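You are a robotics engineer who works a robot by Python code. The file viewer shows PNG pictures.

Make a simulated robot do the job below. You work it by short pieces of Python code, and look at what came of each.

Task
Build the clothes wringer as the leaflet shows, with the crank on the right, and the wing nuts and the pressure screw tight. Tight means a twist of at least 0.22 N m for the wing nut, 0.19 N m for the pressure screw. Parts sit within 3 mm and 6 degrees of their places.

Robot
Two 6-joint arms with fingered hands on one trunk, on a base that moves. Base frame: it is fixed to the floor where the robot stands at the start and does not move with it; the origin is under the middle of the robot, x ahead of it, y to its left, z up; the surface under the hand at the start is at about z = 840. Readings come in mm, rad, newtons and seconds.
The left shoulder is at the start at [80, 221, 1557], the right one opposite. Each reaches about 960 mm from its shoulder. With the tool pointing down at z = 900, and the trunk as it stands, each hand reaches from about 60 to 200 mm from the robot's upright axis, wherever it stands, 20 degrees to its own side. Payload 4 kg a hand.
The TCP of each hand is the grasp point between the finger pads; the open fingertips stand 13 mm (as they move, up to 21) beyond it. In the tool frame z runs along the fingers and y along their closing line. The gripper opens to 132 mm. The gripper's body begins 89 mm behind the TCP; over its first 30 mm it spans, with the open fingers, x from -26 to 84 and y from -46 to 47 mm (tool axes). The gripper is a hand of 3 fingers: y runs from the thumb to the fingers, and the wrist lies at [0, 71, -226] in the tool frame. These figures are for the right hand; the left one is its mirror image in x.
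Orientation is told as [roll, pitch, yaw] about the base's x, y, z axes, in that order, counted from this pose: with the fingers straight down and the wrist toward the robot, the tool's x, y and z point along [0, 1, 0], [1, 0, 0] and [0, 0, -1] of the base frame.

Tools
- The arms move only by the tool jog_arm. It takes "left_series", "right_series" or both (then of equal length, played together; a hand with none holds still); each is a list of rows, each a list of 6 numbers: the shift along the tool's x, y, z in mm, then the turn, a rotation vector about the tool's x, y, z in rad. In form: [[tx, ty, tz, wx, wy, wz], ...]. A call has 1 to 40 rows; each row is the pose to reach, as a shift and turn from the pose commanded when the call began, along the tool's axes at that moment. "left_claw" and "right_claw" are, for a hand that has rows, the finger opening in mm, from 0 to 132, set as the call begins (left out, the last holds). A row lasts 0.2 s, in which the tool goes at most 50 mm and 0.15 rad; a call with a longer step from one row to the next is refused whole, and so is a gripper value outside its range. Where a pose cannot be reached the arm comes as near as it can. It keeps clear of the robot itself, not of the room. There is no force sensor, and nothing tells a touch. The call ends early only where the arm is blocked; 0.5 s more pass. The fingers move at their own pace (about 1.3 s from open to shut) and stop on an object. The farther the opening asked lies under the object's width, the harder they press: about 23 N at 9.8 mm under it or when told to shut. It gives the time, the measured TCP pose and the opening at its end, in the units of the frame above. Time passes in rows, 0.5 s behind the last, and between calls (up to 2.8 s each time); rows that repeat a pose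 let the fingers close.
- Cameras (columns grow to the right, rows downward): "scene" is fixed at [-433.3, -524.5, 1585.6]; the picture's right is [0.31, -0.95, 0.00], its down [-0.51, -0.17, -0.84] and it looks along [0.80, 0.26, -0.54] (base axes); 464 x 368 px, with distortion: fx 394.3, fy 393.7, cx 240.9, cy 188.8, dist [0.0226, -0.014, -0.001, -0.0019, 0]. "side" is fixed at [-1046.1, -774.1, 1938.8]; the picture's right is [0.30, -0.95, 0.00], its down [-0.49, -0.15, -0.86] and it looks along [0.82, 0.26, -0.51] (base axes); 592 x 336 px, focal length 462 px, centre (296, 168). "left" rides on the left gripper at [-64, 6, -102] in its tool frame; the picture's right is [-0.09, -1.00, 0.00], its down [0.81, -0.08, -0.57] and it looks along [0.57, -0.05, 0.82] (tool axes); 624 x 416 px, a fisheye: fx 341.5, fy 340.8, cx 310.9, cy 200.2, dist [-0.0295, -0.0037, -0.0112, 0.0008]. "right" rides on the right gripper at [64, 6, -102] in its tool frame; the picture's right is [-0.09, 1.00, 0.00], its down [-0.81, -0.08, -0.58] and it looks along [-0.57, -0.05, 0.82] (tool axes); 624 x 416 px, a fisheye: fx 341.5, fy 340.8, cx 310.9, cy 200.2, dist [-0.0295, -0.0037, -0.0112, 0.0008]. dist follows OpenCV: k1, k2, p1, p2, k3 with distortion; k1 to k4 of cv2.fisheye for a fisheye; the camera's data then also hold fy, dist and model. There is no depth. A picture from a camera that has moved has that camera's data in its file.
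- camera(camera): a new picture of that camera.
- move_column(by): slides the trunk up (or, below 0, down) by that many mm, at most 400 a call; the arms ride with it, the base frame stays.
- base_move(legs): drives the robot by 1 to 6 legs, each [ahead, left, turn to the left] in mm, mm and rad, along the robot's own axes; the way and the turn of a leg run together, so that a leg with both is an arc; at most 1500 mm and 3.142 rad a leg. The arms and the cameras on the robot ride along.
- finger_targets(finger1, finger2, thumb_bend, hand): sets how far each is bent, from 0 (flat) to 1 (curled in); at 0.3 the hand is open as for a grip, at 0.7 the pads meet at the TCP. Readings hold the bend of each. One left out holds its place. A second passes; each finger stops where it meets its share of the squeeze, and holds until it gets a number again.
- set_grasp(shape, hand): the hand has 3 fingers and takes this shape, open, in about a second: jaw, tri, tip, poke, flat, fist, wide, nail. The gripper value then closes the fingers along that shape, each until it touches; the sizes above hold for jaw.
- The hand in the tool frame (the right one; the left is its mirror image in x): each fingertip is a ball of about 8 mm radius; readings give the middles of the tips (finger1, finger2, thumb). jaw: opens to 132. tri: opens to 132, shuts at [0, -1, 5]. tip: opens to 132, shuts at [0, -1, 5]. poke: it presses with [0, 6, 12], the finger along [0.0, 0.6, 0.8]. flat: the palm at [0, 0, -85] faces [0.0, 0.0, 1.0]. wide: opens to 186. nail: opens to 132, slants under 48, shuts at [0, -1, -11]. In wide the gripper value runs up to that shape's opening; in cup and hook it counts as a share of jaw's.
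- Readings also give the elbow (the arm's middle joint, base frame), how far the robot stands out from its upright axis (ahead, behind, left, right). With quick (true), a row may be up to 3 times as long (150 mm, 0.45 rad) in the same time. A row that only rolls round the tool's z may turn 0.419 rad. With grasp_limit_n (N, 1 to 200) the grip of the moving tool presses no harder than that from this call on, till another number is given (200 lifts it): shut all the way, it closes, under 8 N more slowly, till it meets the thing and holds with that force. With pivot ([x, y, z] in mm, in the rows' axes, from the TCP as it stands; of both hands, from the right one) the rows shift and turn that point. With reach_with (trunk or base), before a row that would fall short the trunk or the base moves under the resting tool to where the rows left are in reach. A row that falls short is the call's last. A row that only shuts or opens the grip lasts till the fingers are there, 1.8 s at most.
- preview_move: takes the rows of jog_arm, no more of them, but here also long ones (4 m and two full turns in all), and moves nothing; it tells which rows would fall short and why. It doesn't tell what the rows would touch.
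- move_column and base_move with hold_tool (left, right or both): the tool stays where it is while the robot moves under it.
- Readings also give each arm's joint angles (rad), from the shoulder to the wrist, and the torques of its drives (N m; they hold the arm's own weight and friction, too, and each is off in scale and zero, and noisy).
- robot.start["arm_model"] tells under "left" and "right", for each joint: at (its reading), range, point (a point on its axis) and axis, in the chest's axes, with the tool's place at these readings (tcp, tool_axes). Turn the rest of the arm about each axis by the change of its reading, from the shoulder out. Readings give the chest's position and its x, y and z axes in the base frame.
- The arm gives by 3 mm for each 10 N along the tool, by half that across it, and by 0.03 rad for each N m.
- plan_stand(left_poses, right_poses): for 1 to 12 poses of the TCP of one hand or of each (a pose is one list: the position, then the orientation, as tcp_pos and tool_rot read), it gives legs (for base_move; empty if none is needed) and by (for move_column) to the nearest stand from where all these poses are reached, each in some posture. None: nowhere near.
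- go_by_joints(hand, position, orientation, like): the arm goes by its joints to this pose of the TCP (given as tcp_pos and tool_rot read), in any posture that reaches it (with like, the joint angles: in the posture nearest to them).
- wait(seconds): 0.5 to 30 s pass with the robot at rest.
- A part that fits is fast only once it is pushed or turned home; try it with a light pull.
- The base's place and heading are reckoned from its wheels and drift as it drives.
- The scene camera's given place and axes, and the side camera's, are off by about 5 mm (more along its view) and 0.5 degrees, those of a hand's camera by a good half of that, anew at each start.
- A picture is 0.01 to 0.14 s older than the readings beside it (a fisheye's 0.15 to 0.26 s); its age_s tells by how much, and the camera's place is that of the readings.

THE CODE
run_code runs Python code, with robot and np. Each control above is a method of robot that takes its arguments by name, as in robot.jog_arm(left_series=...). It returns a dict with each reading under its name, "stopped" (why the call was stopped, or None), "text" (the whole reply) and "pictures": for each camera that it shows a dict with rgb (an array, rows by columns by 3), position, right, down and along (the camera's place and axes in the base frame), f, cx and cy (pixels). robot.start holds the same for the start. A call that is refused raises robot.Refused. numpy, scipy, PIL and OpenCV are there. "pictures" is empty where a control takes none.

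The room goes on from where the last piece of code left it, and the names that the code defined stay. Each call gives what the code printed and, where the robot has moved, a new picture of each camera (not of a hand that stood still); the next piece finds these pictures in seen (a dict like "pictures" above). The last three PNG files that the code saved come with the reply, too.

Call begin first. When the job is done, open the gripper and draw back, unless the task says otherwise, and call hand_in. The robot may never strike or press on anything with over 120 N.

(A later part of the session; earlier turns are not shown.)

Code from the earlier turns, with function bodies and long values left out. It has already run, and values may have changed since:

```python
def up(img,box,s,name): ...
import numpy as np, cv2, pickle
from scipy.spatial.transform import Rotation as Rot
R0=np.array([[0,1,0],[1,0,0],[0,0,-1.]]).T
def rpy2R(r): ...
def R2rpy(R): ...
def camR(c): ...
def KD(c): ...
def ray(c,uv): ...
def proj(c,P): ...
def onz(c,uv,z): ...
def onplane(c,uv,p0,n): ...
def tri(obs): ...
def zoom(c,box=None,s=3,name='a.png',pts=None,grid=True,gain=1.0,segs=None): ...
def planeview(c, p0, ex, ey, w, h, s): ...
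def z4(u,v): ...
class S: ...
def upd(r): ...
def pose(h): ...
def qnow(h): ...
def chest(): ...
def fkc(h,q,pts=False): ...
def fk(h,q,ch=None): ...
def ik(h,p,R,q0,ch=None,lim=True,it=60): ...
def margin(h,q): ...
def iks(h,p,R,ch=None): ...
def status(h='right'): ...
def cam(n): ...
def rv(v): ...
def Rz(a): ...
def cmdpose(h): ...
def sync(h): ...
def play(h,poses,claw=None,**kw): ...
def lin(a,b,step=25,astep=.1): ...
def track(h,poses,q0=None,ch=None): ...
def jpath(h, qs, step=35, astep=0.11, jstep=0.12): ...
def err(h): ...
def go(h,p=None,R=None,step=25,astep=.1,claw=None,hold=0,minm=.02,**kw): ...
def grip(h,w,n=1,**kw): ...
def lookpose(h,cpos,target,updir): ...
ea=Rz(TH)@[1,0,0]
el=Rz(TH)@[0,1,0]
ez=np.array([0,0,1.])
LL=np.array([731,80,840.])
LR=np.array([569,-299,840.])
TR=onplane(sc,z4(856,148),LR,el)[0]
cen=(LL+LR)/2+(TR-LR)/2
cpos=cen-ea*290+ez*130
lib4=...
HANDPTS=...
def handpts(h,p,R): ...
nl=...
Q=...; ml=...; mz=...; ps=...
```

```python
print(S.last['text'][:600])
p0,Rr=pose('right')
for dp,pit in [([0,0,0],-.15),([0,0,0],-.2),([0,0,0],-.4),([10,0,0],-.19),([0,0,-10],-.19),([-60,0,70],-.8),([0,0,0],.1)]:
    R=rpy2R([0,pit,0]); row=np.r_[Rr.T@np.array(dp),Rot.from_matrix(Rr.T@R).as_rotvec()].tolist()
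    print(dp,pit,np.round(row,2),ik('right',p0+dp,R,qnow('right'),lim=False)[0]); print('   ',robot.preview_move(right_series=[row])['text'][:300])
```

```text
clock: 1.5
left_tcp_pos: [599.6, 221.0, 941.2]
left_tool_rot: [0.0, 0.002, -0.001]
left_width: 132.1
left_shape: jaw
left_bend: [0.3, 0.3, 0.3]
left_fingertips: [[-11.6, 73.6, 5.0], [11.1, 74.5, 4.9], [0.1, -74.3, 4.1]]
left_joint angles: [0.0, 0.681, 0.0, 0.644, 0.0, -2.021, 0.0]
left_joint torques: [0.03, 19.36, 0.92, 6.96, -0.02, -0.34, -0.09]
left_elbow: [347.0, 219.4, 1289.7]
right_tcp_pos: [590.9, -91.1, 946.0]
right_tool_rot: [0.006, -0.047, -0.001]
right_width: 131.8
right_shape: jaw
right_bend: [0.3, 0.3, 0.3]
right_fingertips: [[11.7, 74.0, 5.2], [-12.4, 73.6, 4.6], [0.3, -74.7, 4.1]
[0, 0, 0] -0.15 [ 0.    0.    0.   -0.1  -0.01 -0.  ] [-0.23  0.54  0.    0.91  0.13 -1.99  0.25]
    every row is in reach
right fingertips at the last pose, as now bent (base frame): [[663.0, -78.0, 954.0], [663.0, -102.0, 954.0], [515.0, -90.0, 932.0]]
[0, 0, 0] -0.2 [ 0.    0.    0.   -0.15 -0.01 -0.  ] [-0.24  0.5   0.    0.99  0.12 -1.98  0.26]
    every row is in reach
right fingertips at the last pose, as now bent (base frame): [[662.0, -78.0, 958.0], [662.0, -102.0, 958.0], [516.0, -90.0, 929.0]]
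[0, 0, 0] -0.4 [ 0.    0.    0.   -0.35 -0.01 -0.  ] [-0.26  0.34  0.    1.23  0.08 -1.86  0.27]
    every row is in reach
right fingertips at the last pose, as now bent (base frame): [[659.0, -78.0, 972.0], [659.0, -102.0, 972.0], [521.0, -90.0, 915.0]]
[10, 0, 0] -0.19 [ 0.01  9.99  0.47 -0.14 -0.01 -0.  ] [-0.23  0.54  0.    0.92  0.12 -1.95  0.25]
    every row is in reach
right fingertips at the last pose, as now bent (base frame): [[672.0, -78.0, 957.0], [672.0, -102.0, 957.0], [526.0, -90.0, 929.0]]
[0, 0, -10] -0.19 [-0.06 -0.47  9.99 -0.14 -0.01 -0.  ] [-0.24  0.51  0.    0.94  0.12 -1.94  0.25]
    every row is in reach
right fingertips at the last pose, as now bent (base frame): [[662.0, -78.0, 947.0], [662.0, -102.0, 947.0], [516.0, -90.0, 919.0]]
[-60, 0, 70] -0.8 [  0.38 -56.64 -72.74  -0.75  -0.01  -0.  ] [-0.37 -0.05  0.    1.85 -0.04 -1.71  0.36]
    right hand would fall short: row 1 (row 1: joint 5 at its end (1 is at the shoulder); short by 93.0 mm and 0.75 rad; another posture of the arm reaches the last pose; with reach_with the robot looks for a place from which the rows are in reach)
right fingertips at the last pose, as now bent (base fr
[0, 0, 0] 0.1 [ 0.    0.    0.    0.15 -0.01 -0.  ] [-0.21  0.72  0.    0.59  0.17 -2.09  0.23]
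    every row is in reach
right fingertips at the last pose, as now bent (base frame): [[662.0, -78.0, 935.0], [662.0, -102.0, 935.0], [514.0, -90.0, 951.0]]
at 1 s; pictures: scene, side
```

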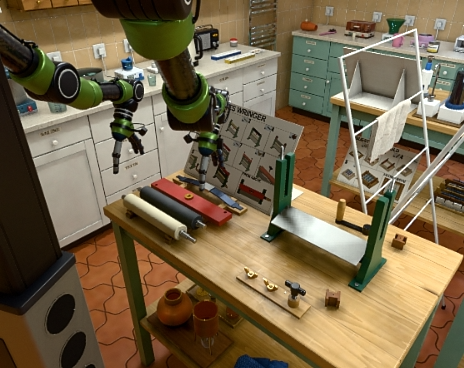

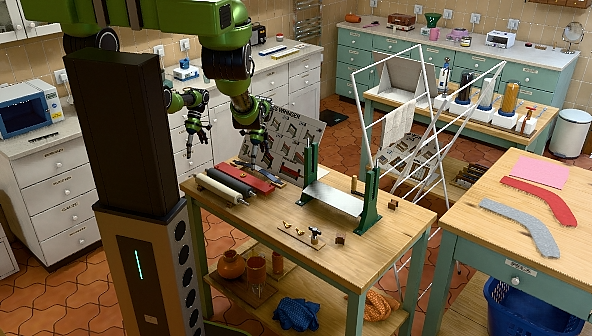

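```python
upd(robot.move_column(by=25)); sync('right'); sync('left'); status()
p0,_=pose('right')
go('right',p0,rpy2R([0,-0.45,0]),astep=.14,minm=-1); status()
if S.ok:
    go('right',[540,-85,1020],rpy2R([0,-0.9,0]),astep=.12); status(); print(err('right'))
    ps,Q=jpath('right',[[-0.6,-0.25,0,1.6,0.66,0.3,0.78],ik('right',*lookpose('right',cpos,cen,ez),[-0.63,-0.1,0,1.28,0.66,0.59,0.78])[0]])
    mz=[];ml=[]
    for (p,R),q in zip(ps,Q):
        H=handpts('right',p,R); mz.append(H[:,2].min()); ml.append(((H-LR)@nl).min())
    print(np.round(mz),np.round(ml))
    if S.ok and min(mz)>928 and min(ml)>30:
        play('right',ps); status(); print(err('right'))
        c1=cam('right'); zoom(c1,s=2.5,name='a.png',gain=1.3)
```

```text
right t=3 p [591.4 -90.  971.5] rpy [0.006, -0.047, -0.001] w 131.8 q [-0.23  0.63  0.    0.77  0.15 -2.03  0.24] tau [ 2.21 19.96  2.15  8.89  0.58 -0.52 -0.04]
right t=4 p [590.9 -90.1 971.4] rpy [0.006, -0.451, 0.0] w 131.8 q [-0.27  0.3   0.    1.31  0.07 -1.84  0.28] tau [ 1.42 15.4   2.37  9.42  0.38  0.18 -0.14]
right t=6 p [ 537.2  -85.4 1020. ] rpy [0.002, -0.899, 0.0] w 131.8 q [-0.4  -0.09  0.    1.81 -0.08 -1.53  0.39] tau [ 2.05  7.77  2.21 10.22  0.24  0.56 -0.07]
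(array([-2.8, -0.4,  0. ]), array([0., 0., 0.]))
[ 948.  950.  954.  960.  968.  978.  989. 1001. 1014. 1028. 1041. 1048. 1054. 1059. 1064. 1068. 1072. 1052. 1034. 1018. 1004.] [176. 180. 185. 191. 196. 201. 206. 210. 214. 217. 220. 222. 223. 224. 225. 225. 226. 212. 201. 192. 181.]
right t=11 p [ 555.4  -68.9 1052.9] rpy [1.764, -0.091, -1.998] w 131.8 q [-0.63 -0.08  0.    1.19  0.59  0.64  0.85] tau [ 1.51  7.94  2.47  9.2  -0.09  1.45 -0.35]
(array([-1.65, -0.32,  0.47]), array([-0.,  0.,  0.]))
at 11 s; pictures: scene, right, left, side, a.png
```

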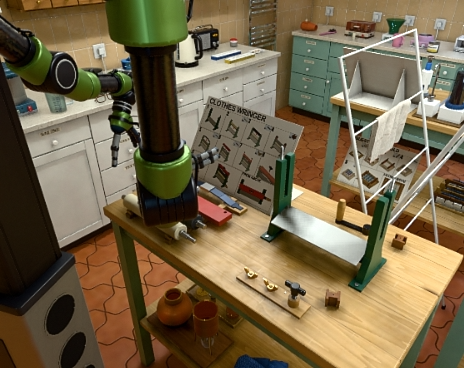

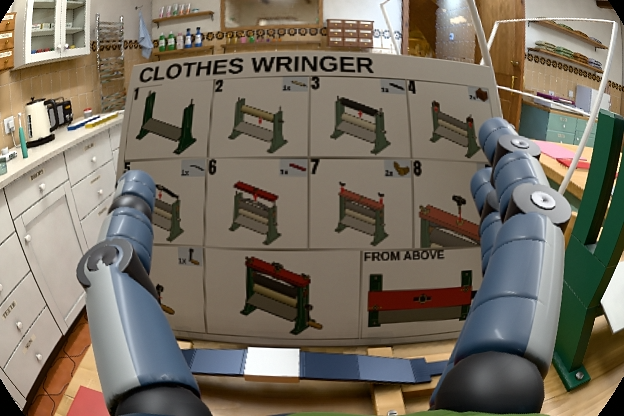

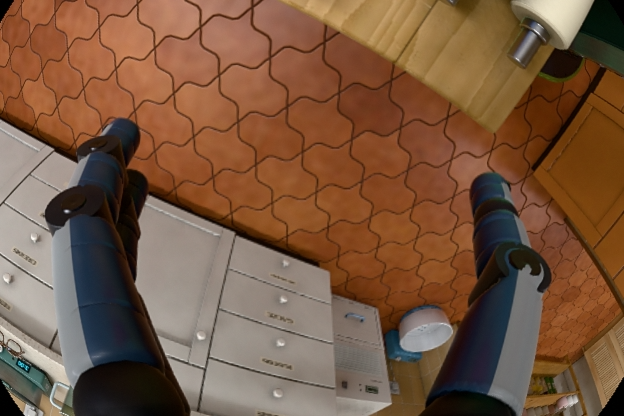

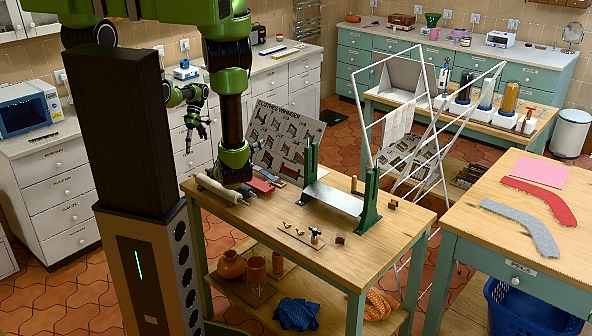

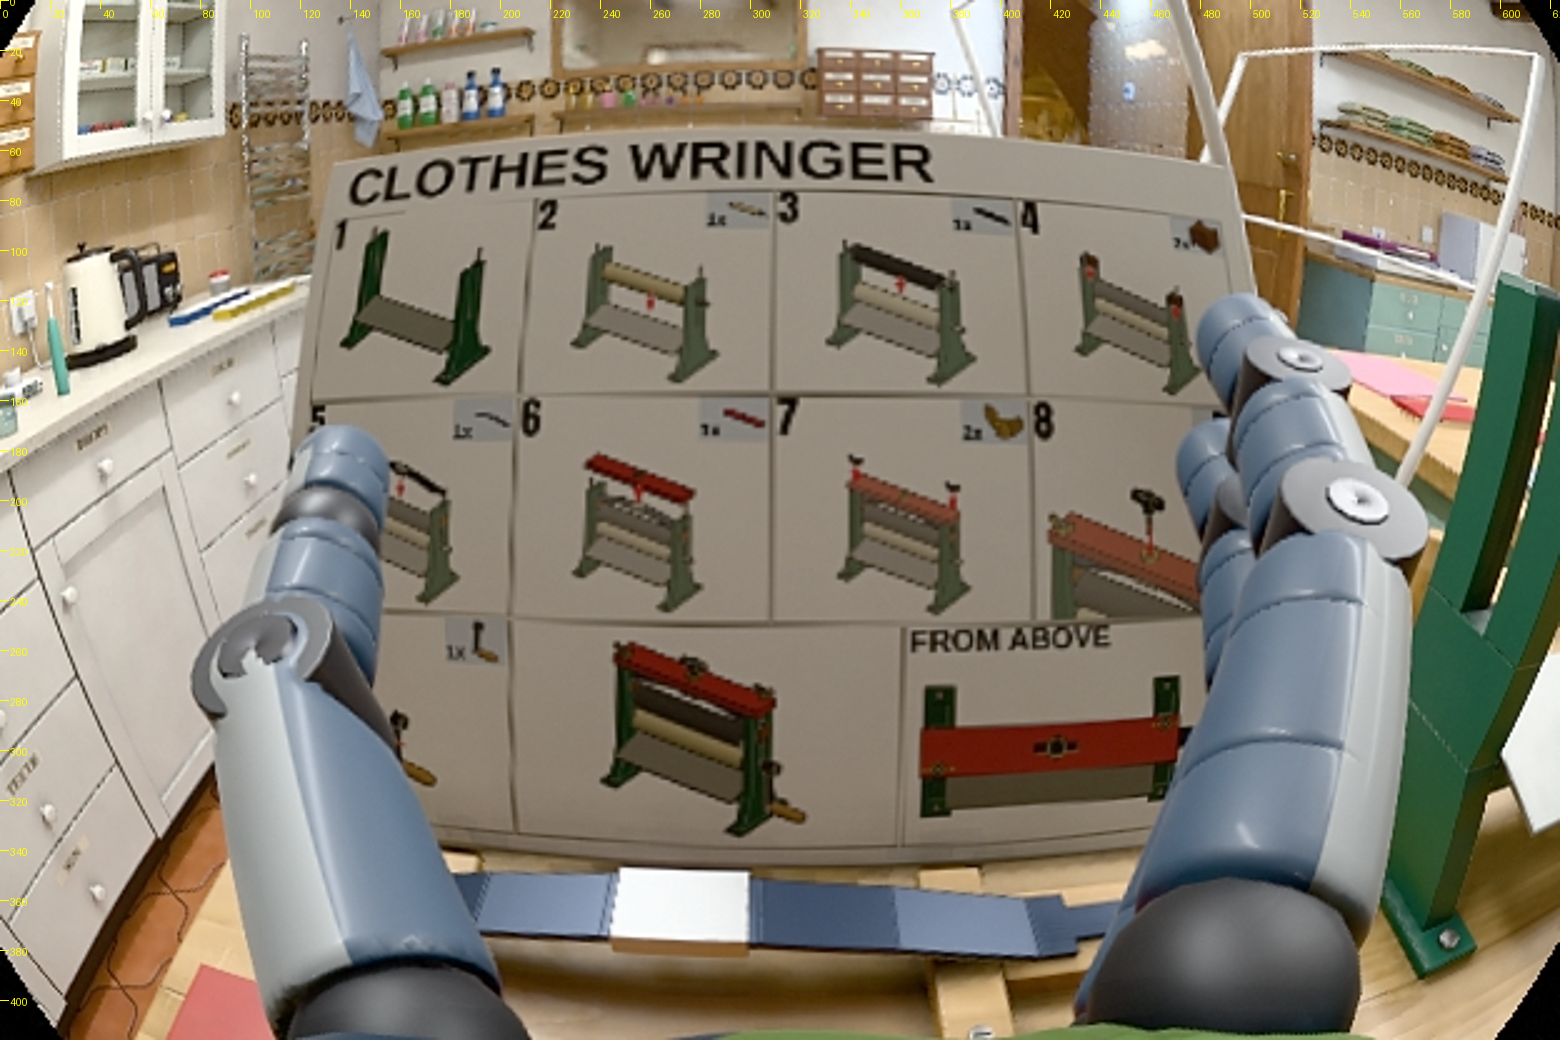

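```python
upv=(TR-LR)/np.linalg.norm(TR-LR); rt=(LR-LL)/np.linalg.norm(LR-LL)
TLc=LL+(TR-LR)
views=[]
for dl,du,tl,tu in [(-90,20,-130,-20),(0,50,0,30),(70,70,130,50)]:
    tgt=cen+rt*tl+upv*tu
    cp=cen+rt*dl+upv*du+nl*175
    p,R=lookpose('right',cp,tgt,ez)
    H=handpts('right',p,R); q,e1,e2=ik('right',p,R,qnow('right'))
    print(p,'minz',H[:,2].min(),'leaf',((H-LR)@nl).min(),'minl',((H-[450,-477,0])@el).min(),q,e1)
    views.append((p,R))
```

```text
[718.97 -11.91 996.52] minz 976.4057076794195 leaf 25.14128808414523 minl 452.69684327481195 [-0.37  0.37  0.    0.64 -0.54  0.46  2.04] 0.00035416214853870314
[ 696.75 -130.36 1030.64] minz 1002.4160367939769 leaf 39.61242563821936 minl 333.96752086287364 [-0.29  0.17  0.    0.99 -0.02  0.32  1.55] 0.0004237363783930245
[ 657.78 -233.74 1051.83] minz 1019.9404078588268 leaf 19.04126140077271 minl 224.9146432695389 [-0.26  0.11  0.    1.11  0.95  0.47  0.63] 5.4466631814143894e-05
at 11 s; pictures: none, as the robot has not moved
```

```python
s1=cam('scene')
print(tri([(c1,(133.5,65)),(s1,(208,96.5))]),tri([(c1,(490,67)),(s1,(304,127))]),TLc,TR)
views=[]
for dl,du,tl,tu in [(-70,20,-130,-20),(0,50,0,30),(60,70,130,50)]:
    tgt=cen+rt*tl+upv*tu
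    cp=cen+rt*dl+upv*du+nl*205
    p,R=lookpose('right',cp,tgt,ez)
    H=handpts('right',p,R); q,e1,e2=ik('right',p,R,qnow('right'))
    print(p,'minz',H[:,2].min(),'leaf',((H-LR)@nl).min(),'minl',((H-[450,-477,0])@el).min(),q,e1)
    views.append((p,R,q))
zoom(s1,(170,80,330,240),7,'a.png',pts=proj(s1,[TLc,TR,LL,LR]),gain=1.3)
```

```text
(array([ 844.9 ,   14.83, 1103.51]), [[1.4, 0.9], [-0.4, -0.4]]) (array([ 702.53, -361.07, 1098.35]), [[1.5, 3.9], [-0.2, -1.6]]) [ 870.18   18.9  1091.91] [ 708.18 -360.1  1091.91]
[ 691.19  -13.92 1016.15] minz 991.9719093805498 leaf 52.171473079138785 minl 437.9628019012188 [-0.35  0.22  0.    0.9  -0.8   0.44  2.27] 0.0036061037085983
[ 674.15 -120.71 1047.79] minz 1018.0589086495486 leaf 69.49309656303684 minl 333.71797125226976 [-0.33  0.09  0.    1.14  0.13  0.27  1.39] 0.015833122203359647
[ 639.14 -214.76 1068.87] minz 1035.6280694012733 leaf 49.23796909719567 minl 234.66617421852933 [-0.32  0.05  0.    1.22  1.09  0.49  0.48] 4.957437884914393e-05
at 11 s; pictures: a.png
```

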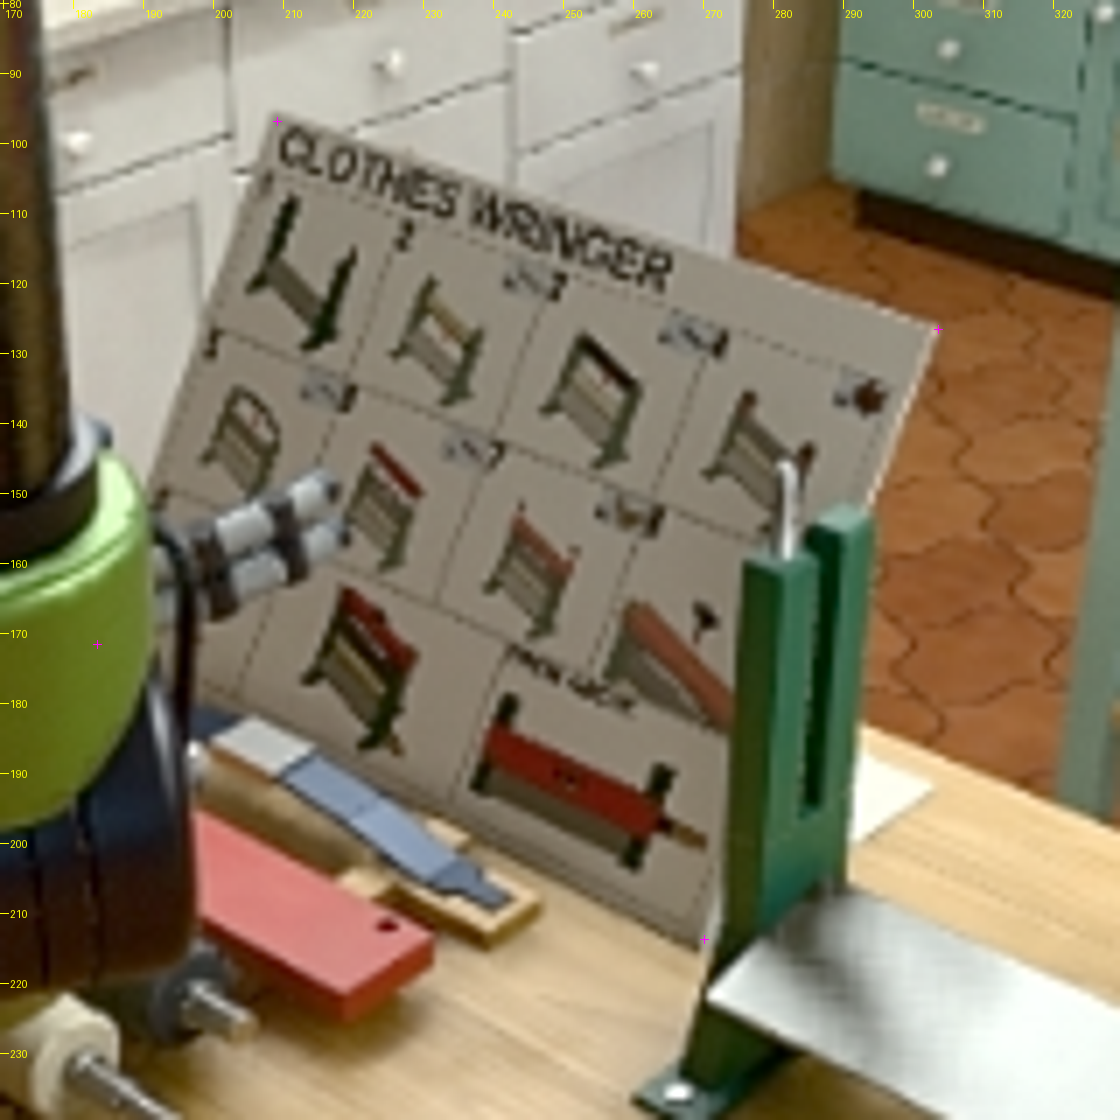

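```python
TLc=np.array([850,15,1100.]); TR=np.array([700,-361,1097.]); LL=np.array([722,78,840.]); LR=np.array([565,-299,840.])
nl=np.cross(TR-LL,TLc-LR); nl/=np.linalg.norm(nl); nl*=-np.sign(nl@ea); cen=(TLc+TR+LL+LR)/4
upv=(TR+TLc-LR-LL); upv/=np.linalg.norm(upv); rt=np.cross(upv,nl); print(nl,rt)
LV=[]
for dl,du,tl,tu in [(-70,20,-130,-20),(0,50,0,30),(55,70,130,50)]:
    tgt=cen+rt*tl+upv*tu
    cp=cen+rt*dl+upv*du+nl*200
    p,R=lookpose('right',cp,tgt,ez)
    q,e1,e2=ik('right',p,R,qnow('right'))
    ps,Q=jpath('right',[q])
    H=np.vstack([handpts('right',*x) for x in ps])
    print(p,'minz',H[:,2].min(),'leaf',((H-cen)@nl).min(),'minl',((H-[450,-477,0])@el).min(),q,e1)
    if ((H-cen)@nl).min()<35: break
    play('right',ps); status()
    LV.append(cam('right'))
for c,n in zip(LV,'abc'): zoom(c,(100,0,540,400),3.5,n+'.png',gain=1.5,grid=False)
```

```text
[-0.81  0.33  0.49] [-0.39 -0.92 -0.03]
[ 682.28  -16.95 1016.99] minz 989.6206787497721 leaf 46.81732200616682 minl 345.58348668698324 [-0.34  0.2   0.    0.91 -0.8   0.49  2.23] 0.0014781080351641842
right t=14 p [ 679.6  -16.4 1018.5] rpy [1.523, -0.091, -1.579] w 131.8 q [-0.35  0.17  0.    0.95 -0.79  0.48  2.23] tau [ 2.11 13.29  2.26  9.16  0.53  1.16 -0.31]
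[ 664.7  -124.74 1046.82] minz 997.6089676679413 leaf 54.189235505192855 minl 326.55321104547306 [-0.32  0.06  0.    1.15  0.01  0.3   1.49] 0.000744056148568969
right t=16 p [ 662.2 -123.3 1047.6] rpy [1.571, -0.086, -1.946] w 131.8 q [-0.32  0.04  0.    1.18 -0.    0.3   1.51] tau [ 2.08 10.38  2.25  9.88  0.25  1.5  -0.31]
[ 629.13 -217.25 1066.29] minz 1023.7600591407443 leaf 43.29972268456238 minl 228.4909985729087 [-0.33  0.03  0.    1.22  1.04  0.53  0.51] 0.0032284083269003717
right t=18 p [ 626.8 -217.3 1067.3] rpy [1.604, -0.089, -2.387] w 131.8 q [-0.34  0.01  0.    1.25  1.07  0.53  0.49] tau [ 1.21 10.73  2.45  9.46 -0.29  1.05 -0.36]
at 18 s; pictures: scene, right, side, a.png, b.png, c.png
```

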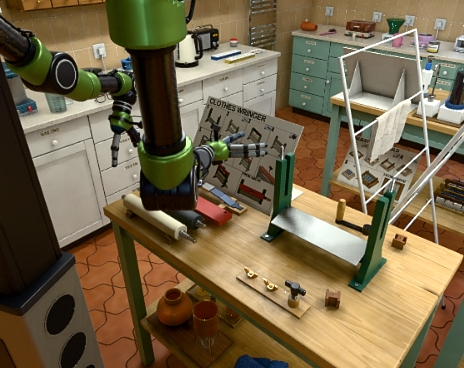

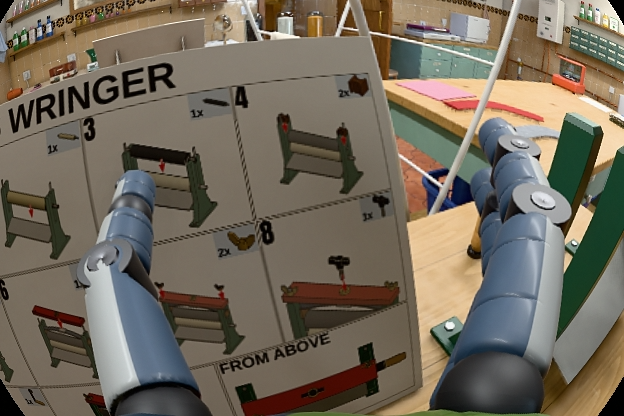

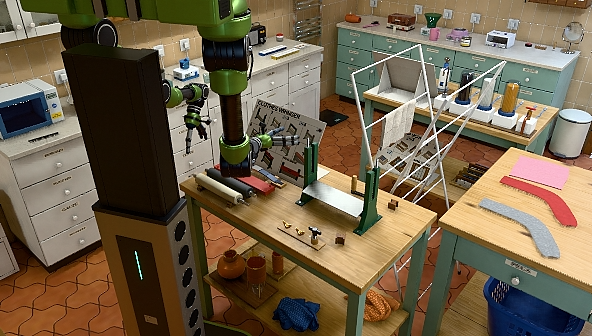

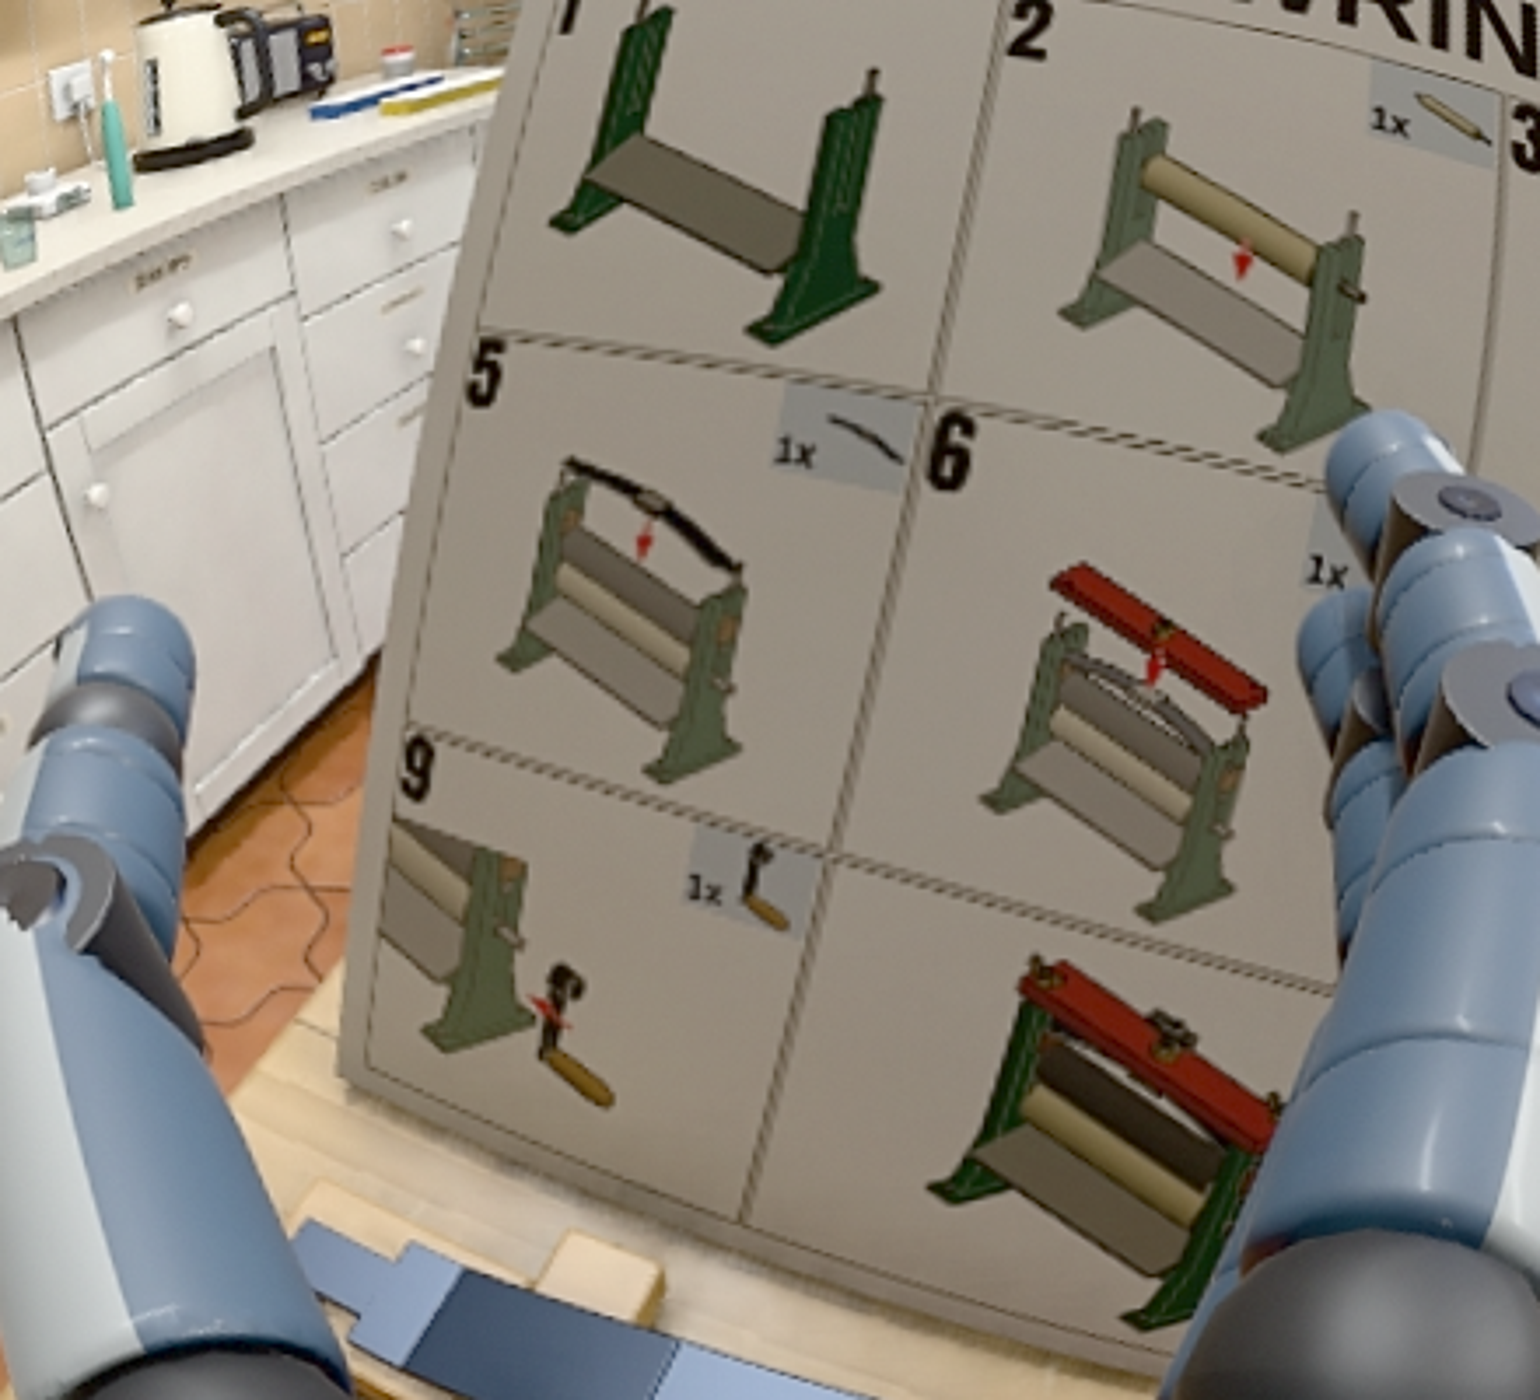

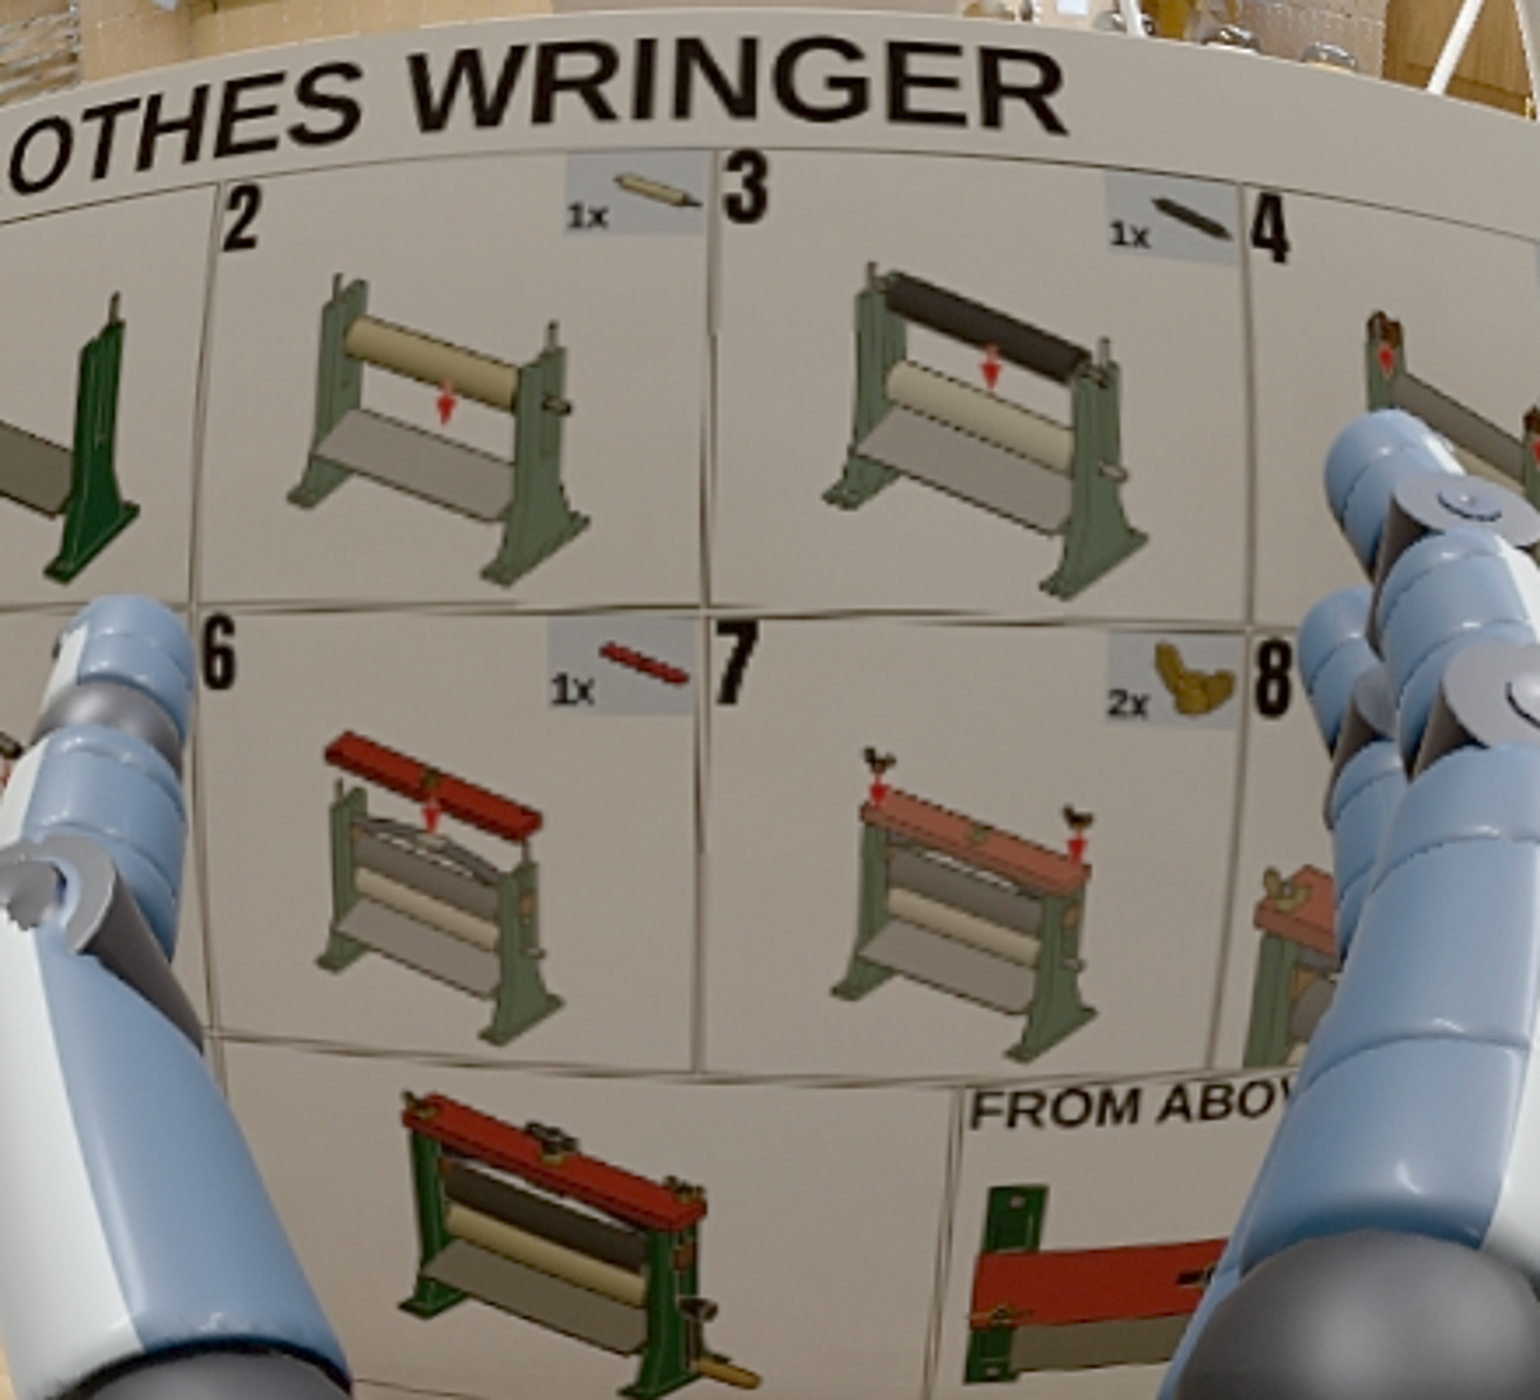

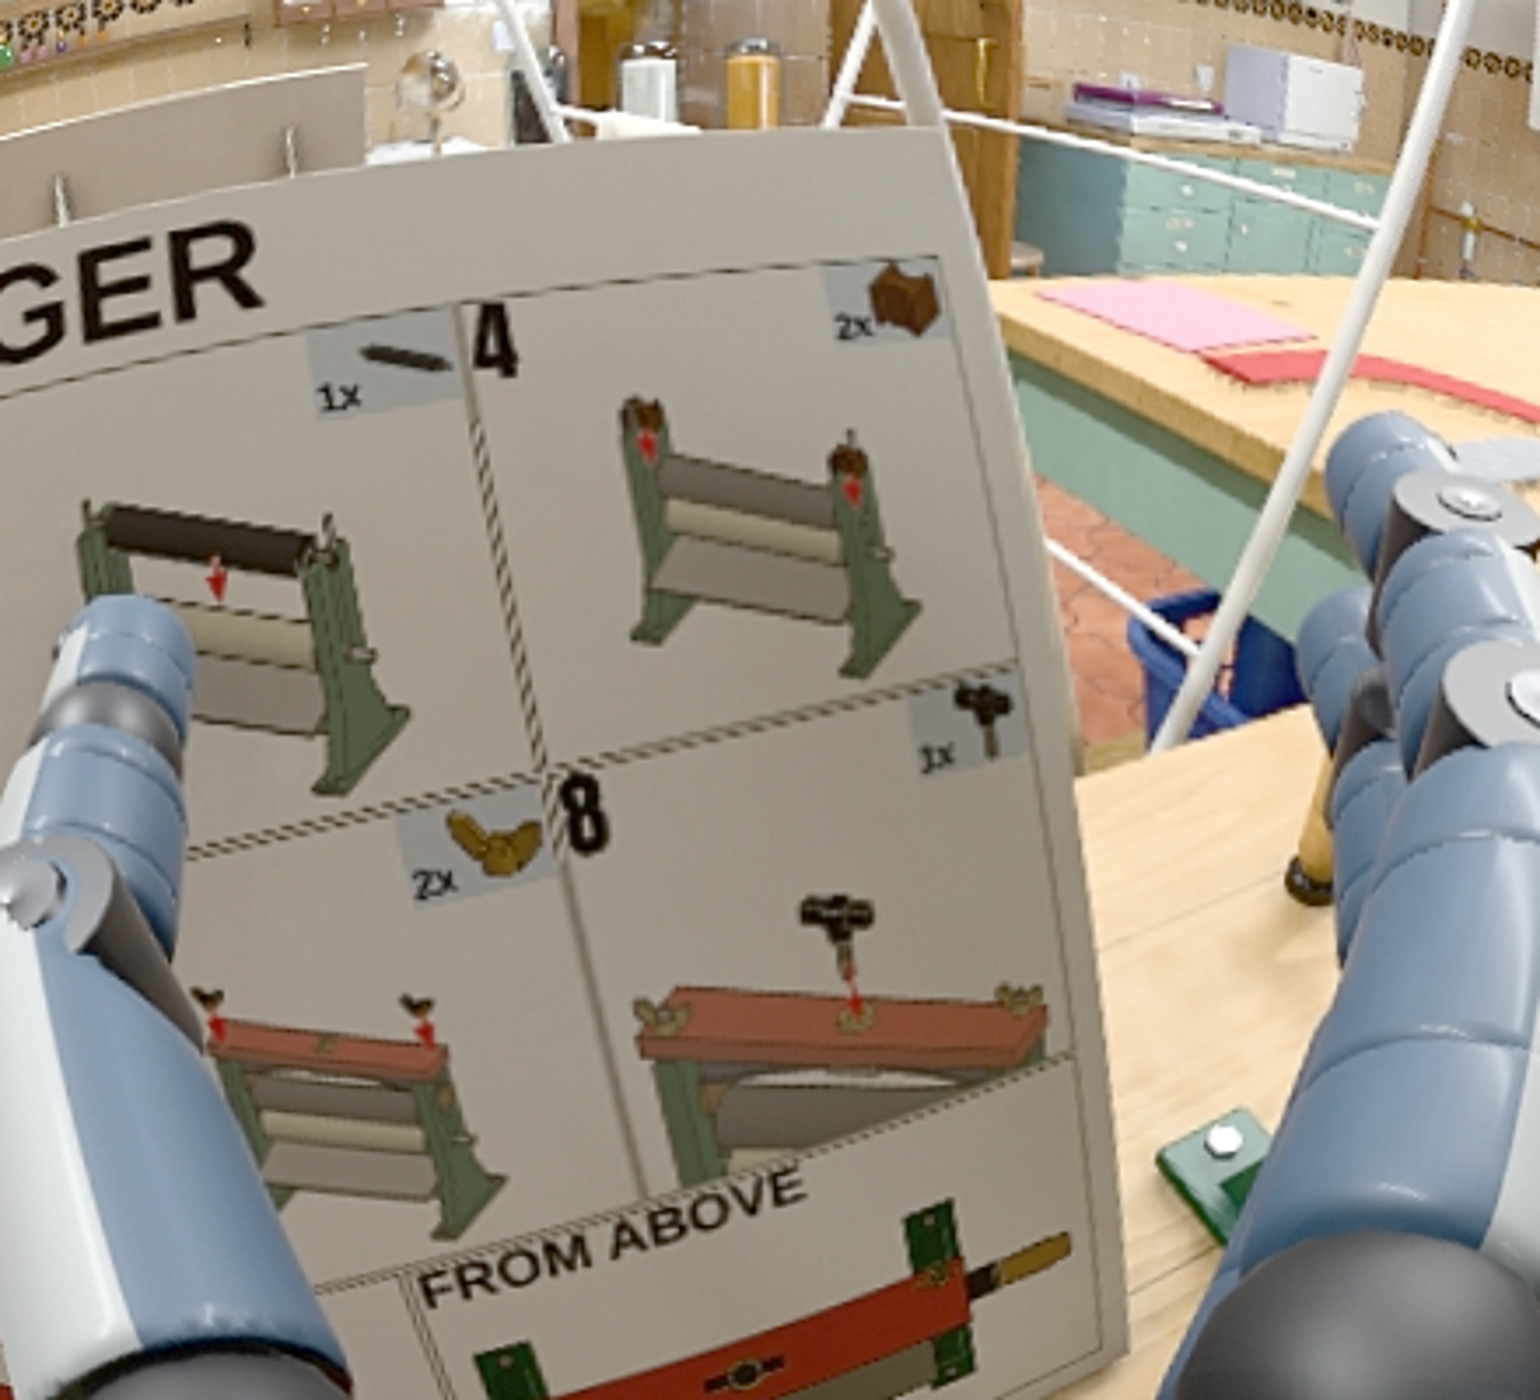

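```python
lib5=r'''
def T2B(p): return S.FC+Rz(S.TH)@np.array(p,float) if np.ndim(p)==1 else S.FC+np.array(p,float)@Rz(S.TH).T
def B2T(p): return (np.array(p,float)-S.FC)@Rz(S.TH)
def RT(yaw,pitch=0,roll=0):
    # tool orientation by yaw in the table frame (deg); pitch about tool x, roll about tool y
    return Rz(S.TH+yaw)@R0@rv([np.radians(pitch),0,0])@rv([0,np.radians(roll),0])
def boxd(P,lo,hi):
    d=np.maximum(np.array(lo)-P,P-np.array(hi)); return np.linalg.norm(np.maximum(d,0),axis=1)+np.minimum(d.max(axis=1),0)
S.obs={'table':([-300,-330,700],[290,700,840]),'parts':([-275,230,840],[5,620,905]),'small':([-245,-160,840],[-130,120,915]),
 'postL':([-35,120,840],[35,160,1118]),'postR':([-35,-160,840],[35,-120,1118]),'tray':([-90,-160,840],[90,160,950]),'crank':([120,-190,840],[190,40,925])}
def spheres(h,q,ch=None,w=132):
    c,C=ch or chest(); p,R,P,AX=fkc(h,q,True); p=c+C@p; R=C@R; P=c+P@C.T; AX=AX@C.T
    sx=1 if h=='right' else -1; o=w/2+8
    L=[(P[3],80),(P[4],60),((P[4]+P[5])/2,55),(P[5],80),(P[5]-AX[4]*-70,70),((P[1]+P[3])/2,60)]
    for t,r in [([0,25,-170],50),([0,0,-125],48),([70*sx,6,-110],24),([12,o,5],9),([-12,o,5],9),([0,-o,4],9),([12,o*.6+28,-40],14),([-12,o*.6+28,-40],14),([0,-o*.6-28,-40],14),([0,40,-85],25),([0,-40,-85],20)]:
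        L.append((p+R@np.array(t,float),r))
    return np.array([l[0] for l in L]),np.array([l[1] for l in L],float)
def clear(h,Q,ch=None,w=None,show=True):
    w=S.r[h+'_width'] if w is None else w
    out={}
    for q in Q:
        P,r=spheres(h,q,ch,w); Pt=B2T(P)
        for k,(lo,hi) in S.obs.items(): out[k]=min(out.get(k,1e9),(boxd(Pt,lo,hi)-r).min())
        u=np.c_[(Pt-S.leaf[0])@S.leaf[1],(Pt-S.leaf[0])@S.leaf[2],(Pt-S.leaf[0])@S.leaf[3]]
        out['leaf']=min(out.get('leaf',1e9),(boxd(u,[-210,-150,-100],[210,152,0])-r).min())
        o='left' if h=='right' else 'right'; P2,r2=spheres(o,qnow(o),ch)
        out['other']=min(out.get('other',1e9),(np.linalg.norm(P[:,None]-P2[None],axis=2)-r[:,None]-r2[None]).min())
    out['lim']=min(margin(h,q) for q in Q)*100
    if show: print({k:int(v) for k,v in out.items()})
    return out
def jgo(h,qs,minc=25,dry=False,**kw):
    ps,Q=jpath(h,qs,**kw); c=clear(h,Q)
    if dry: return ps,Q
    if min(v for k,v in c.items() if k!='lim')<minc: raise Exception('too close')
    return play(h,ps)
'''
open('lib5.py','w').write(lib5); exec(lib5)
S.FC=np.array([450,-477,0.]); S.TH=-23.7
S.leaf=(B2T(cen),rt@Rz(S.TH),upv@Rz(S.TH),nl@Rz(S.TH))
print(onz(s1,[(60,248),(130,215),(0,283)],0))
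print(B2T([0,0,0]),B2T(pose('left')[0]))
qd=ik('right',T2B([-200,330,1130]),RT(180),[-0.2,0,0,1.9,-0.4,-1.3,-2.4]); print(qd)
ps,Q=jgo('right',[[-0.5,-0.15,0,1.7,0.5,0.0,0.0],[-0.5,-0.2,0,2.0,0,-0.6,-1.5],qd[0]],dry=True); print(len(ps)); print(B2T(np.array([p for p,R in ps]))[::3])
status('left')
ps,Q=jgo('left',[[0.0,0.5,0,0.95,0,-1.93,0],[0.2,0.1,0,1.6,0,-1.6,0],[0.5,-0.2,0,1.9,0,-1.4,0]],dry=True); print(np.array([p for p,R in ps]))
```

```text
[[ 969.7  1074.78    0.  ]
 [1394.16  854.77    0.  ]
 [ 633.32 1187.96    0.  ]]
[-603.78  255.89    0.  ] [-142.91  699.99  966.2 ]
(array([-0.54, -0.13,  0.  ,  2.26, -0.56, -1.67, -2.38]), np.float64(0.008087007854605817), np.float64(1.5310533415070602e-05))
{'table': 147, 'parts': 82, 'small': 182, 'postL': 86, 'postR': 366, 'tray': 155, 'crank': 275, 'leaf': 67, 'other': 11, 'lim': 30}
45
[[  49.85  327.82 1089.39]
 [  25.66  383.84 1141.89]
 [ -12.29  434.54 1187.99]
 [ -59.81  477.06 1225.14]
 [ -94.23  505.3  1244.91]
 [-121.34  527.49 1250.93]
 [-147.58  545.17 1246.95]
 [-170.55  556.46 1234.07]
 [-188.25  559.82 1214.35]
 [-199.35  554.25 1190.6 ]
 [-202.93  539.62 1163.57]
 [-199.79  512.03 1136.67]
 [-194.25  471.27 1119.47]
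 [-190.66  421.26 1113.93]
 [-193.23  366.61 1120.11]]
left t=18 p [600.5 221.4 966.2] rpy [0.0, 0.002, -0.001] w 132.1 q [ 0.    0.68  0.    0.65  0.   -2.03  0.  ] tau [ 0.01 19.63  1.2   7.08 -0.03 -0.39 -0.12]
{'table': 77, 'parts': 53, 'small': 508, 'postL': 455, 'postR': 732, 'tray': 462, 'crank': 631, 'leaf': 161, 'other': 161, 'lim': 1}
[[ 602.14  221.43  962.99]
 [ 605.28  221.43  958.41]
 [ 607.25  221.43  956.27]
 [ 611.6   239.18  955.94]
 [ 613.89  257.12  959.38]
 [ 613.99  275.07  966.59]
 [ 611.81  292.85  977.56]
 [ 607.25  310.24  992.27]
 [ 600.27  327.03 1010.63]
 [ 579.43  354.46 1011.43]
 [ 556.86  379.67 1013.89]
 [ 532.82  402.55 1018.03]
 [ 507.58  423.04 1023.82]
 [ 481.4   441.08 1031.27]]
at 18 s; pictures: none, as the robot has not moved
```

```python
sync('left'); p0,_=pose('left')
go('left',p0,rpy2R([0,-0.42,0]),astep=.145,minm=-1); status('left')
if S.ok:
    jgo('left',[[0.25,0.1,0,1.6,0,-1.6,0],[0.6,-0.2,0,1.9,0,-1.4,0]]); status('left')
if S.ok:
    jgo('right',[[-0.5,-0.15,0,1.7,0.5,0.0,0.0],[-0.5,-0.2,0,2.0,0,-0.6,-1.5],qd[0]]); status(); print(err('right'))
```

```text
NOTE ['left hand out of reach, approached as far as the arm can: row 1 (row 1: joint 5 at its end (1 is at the shoulder); short by 2.0 mm and 0.087 rad)']
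left t=19 p [602.  220.  966.8] rpy [0.002, -0.046, 0.0] w 132.1 q [-0.    0.63  0.    0.74 -0.   -2.02  0.  ] tau [ 0.21 18.99  0.99  7.33 -0.05 -0.29 -0.12]
at 19 s; pictures: scene, side
```

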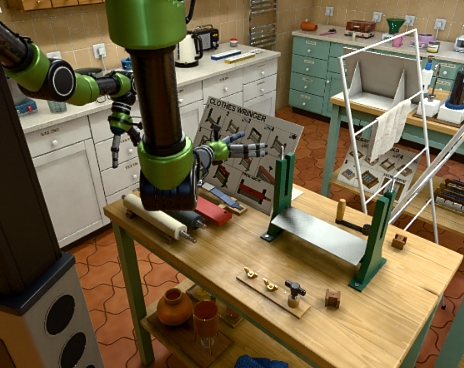

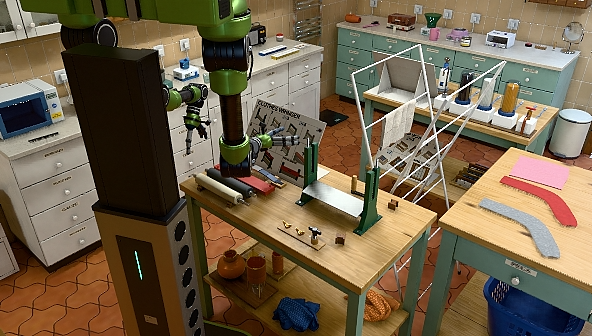

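```python
p0,_=pose('left')
go('left',p0+[12,0,0],rpy2R([0,-0.45,0]),astep=.145,minm=-1); status('left')
if S.ok:
    jgo('left',[[0.25,0.1,0,1.6,0,-1.6,0],[0.6,-0.2,0,1.9,0,-1.4,0]]); status('left')
if S.ok:
    jgo('right',[[-0.5,-0.15,0,1.7,0.5,0.0,0.0],[-0.5,-0.2,0,2.0,0,-0.6,-1.5],qd[0]]); status(); print(err('right'))
```

```text
left t=20 p [611.8 221.1 965.3] rpy [-0.004, -0.453, -0.001] w 132.1 q [ 0.    0.31  0.    1.26  0.   -1.82 -0.  ] tau [ 0.33 13.83  1.13  8.59 -0.03 -0.14 -0.15]
{'table': 83, 'parts': 74, 'small': 509, 'postL': 473, 'postR': 742, 'tray': 477, 'crank': 655, 'leaf': 203, 'other': 176, 'lim': 22}
left t=23 p [ 454.8  477.  1028.5] rpy [-0.004, -0.997, 0.596] w 132.1 q [ 0.61 -0.21  0.    1.91  0.01 -1.4  -0.01] tau [-0.42  4.72  1.05  9.28 -0.09  0.25 -0.07]
{'table': 146, 'parts': 81, 'small': 180, 'postL': 84, 'postR': 364, 'tray': 153, 'crank': 273, 'leaf': 67, 'other': 180, 'lim': 30}
right t=33 p [ 393.6  -94.4 1132.4] rpy [-0.001, 0.003, 2.73] w 131.8 q [-0.56 -0.15  0.    2.29 -0.56 -1.68 -2.37] tau [ 2.61  6.58  2.44  9.03 -0.07  0.57 -0.08]
(array([-4.14,  1.09,  2.54]), array([-0., -0.,  0.]))
at 33 s; pictures: scene, right, left, side
```

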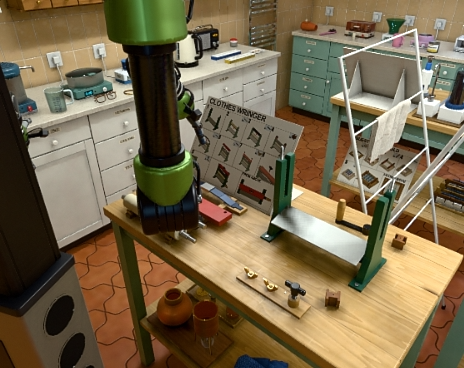

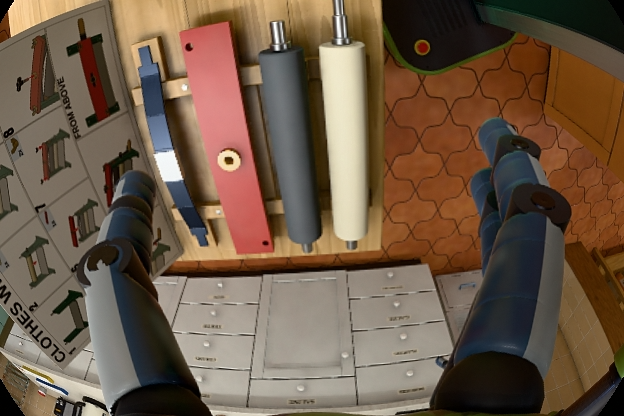

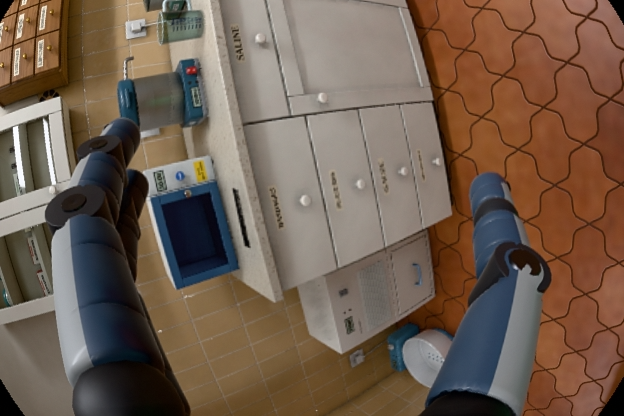

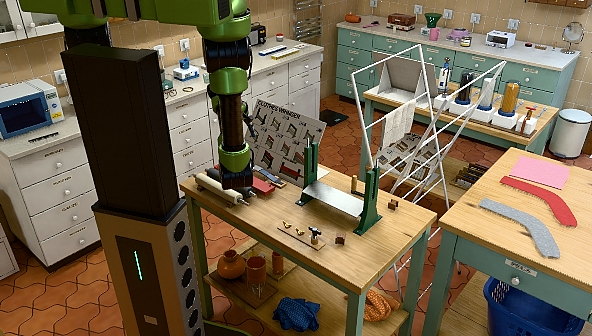

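```python
c2=cam('right')
for z in (100,200,300): print(z,B2T(onz(c2,[(440,76),(385,45),(515,40)],z)).tolist())
print('edge',B2T(onz(c2,[(383,20),(383,120),(381,250),(190,262)],840)))
print(S.r['stands out'])
d=-el*186-ea*8
r=upd(robot.base_move(legs=[[float(d[0]),float(d[1]),0.0]])); print(r['text'][-500:]); sync('right'); sync('left'); status()
```

```text
100 [[-637.388613479833, 566.17365398974, 100.0], [-438.1713216621516, 453.481550767913, 100.0], [-948.2086694996451, 407.8905419917185, 100.0]]
200 [[-599.7920989895495, 539.4037956490112, 200.0], [-418.1626319990671, 436.6606730241497, 200.0], [-883.1715214771102, 395.0946495729479, 200.0]]
300 [[-562.1955844992661, 512.6339373082824, 299.9999999999999], [-398.15394233598255, 419.8397952803861, 300.0], [-818.1343734545756, 382.29875715417734, 299.9999999999999]]
edge [[-288.95  298.58  840.  ]
 [-286.16  424.9   840.  ]
 [-289.02  646.93  840.  ]
 [  34.89  650.8   840.  ]]
[512.0, 290.0, 525.0, 319.0]
ight_fingertips: [[11.7, 74.0, 5.2], [-12.4, 73.6, 4.6], [0.3, -74.7, 4.1]]
right_joint angles: [-0.559, -0.145, 0.0, 2.29, -0.564, -1.681, -2.37]
right_joint torques: [1.0, 7.77, 2.54, 8.8, -0.12, 0.65, 0.0]
right_elbow: [-18.1, -398.9, 1203.3]
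trunk travel left (down, up): [-833.0, 7.0]
robot x, y, heading: [-83.0, -168.4, -0.002]
stands out: [509.0, 290.0, 521.0, 327.0]
chest position: [-84.0, -175.1, 1580.9]
chest axes: [[1.0, -0.0008, 0.0014], [0.0007, 1.0, 0.0048], [-0.0014, -0.0048, 1.0]]
right t=35 p [ 307.9 -268.6 1132.4] rpy [-0.005, 0.002, 2.729] w 131.8 q [-0.56 -0.14  0.    2.29 -0.56 -1.68 -2.37] tau [ 1.    7.77  2.54  8.8  -0.12  0.65  0.  ]
at 35 s; pictures: scene, right, left, side
```

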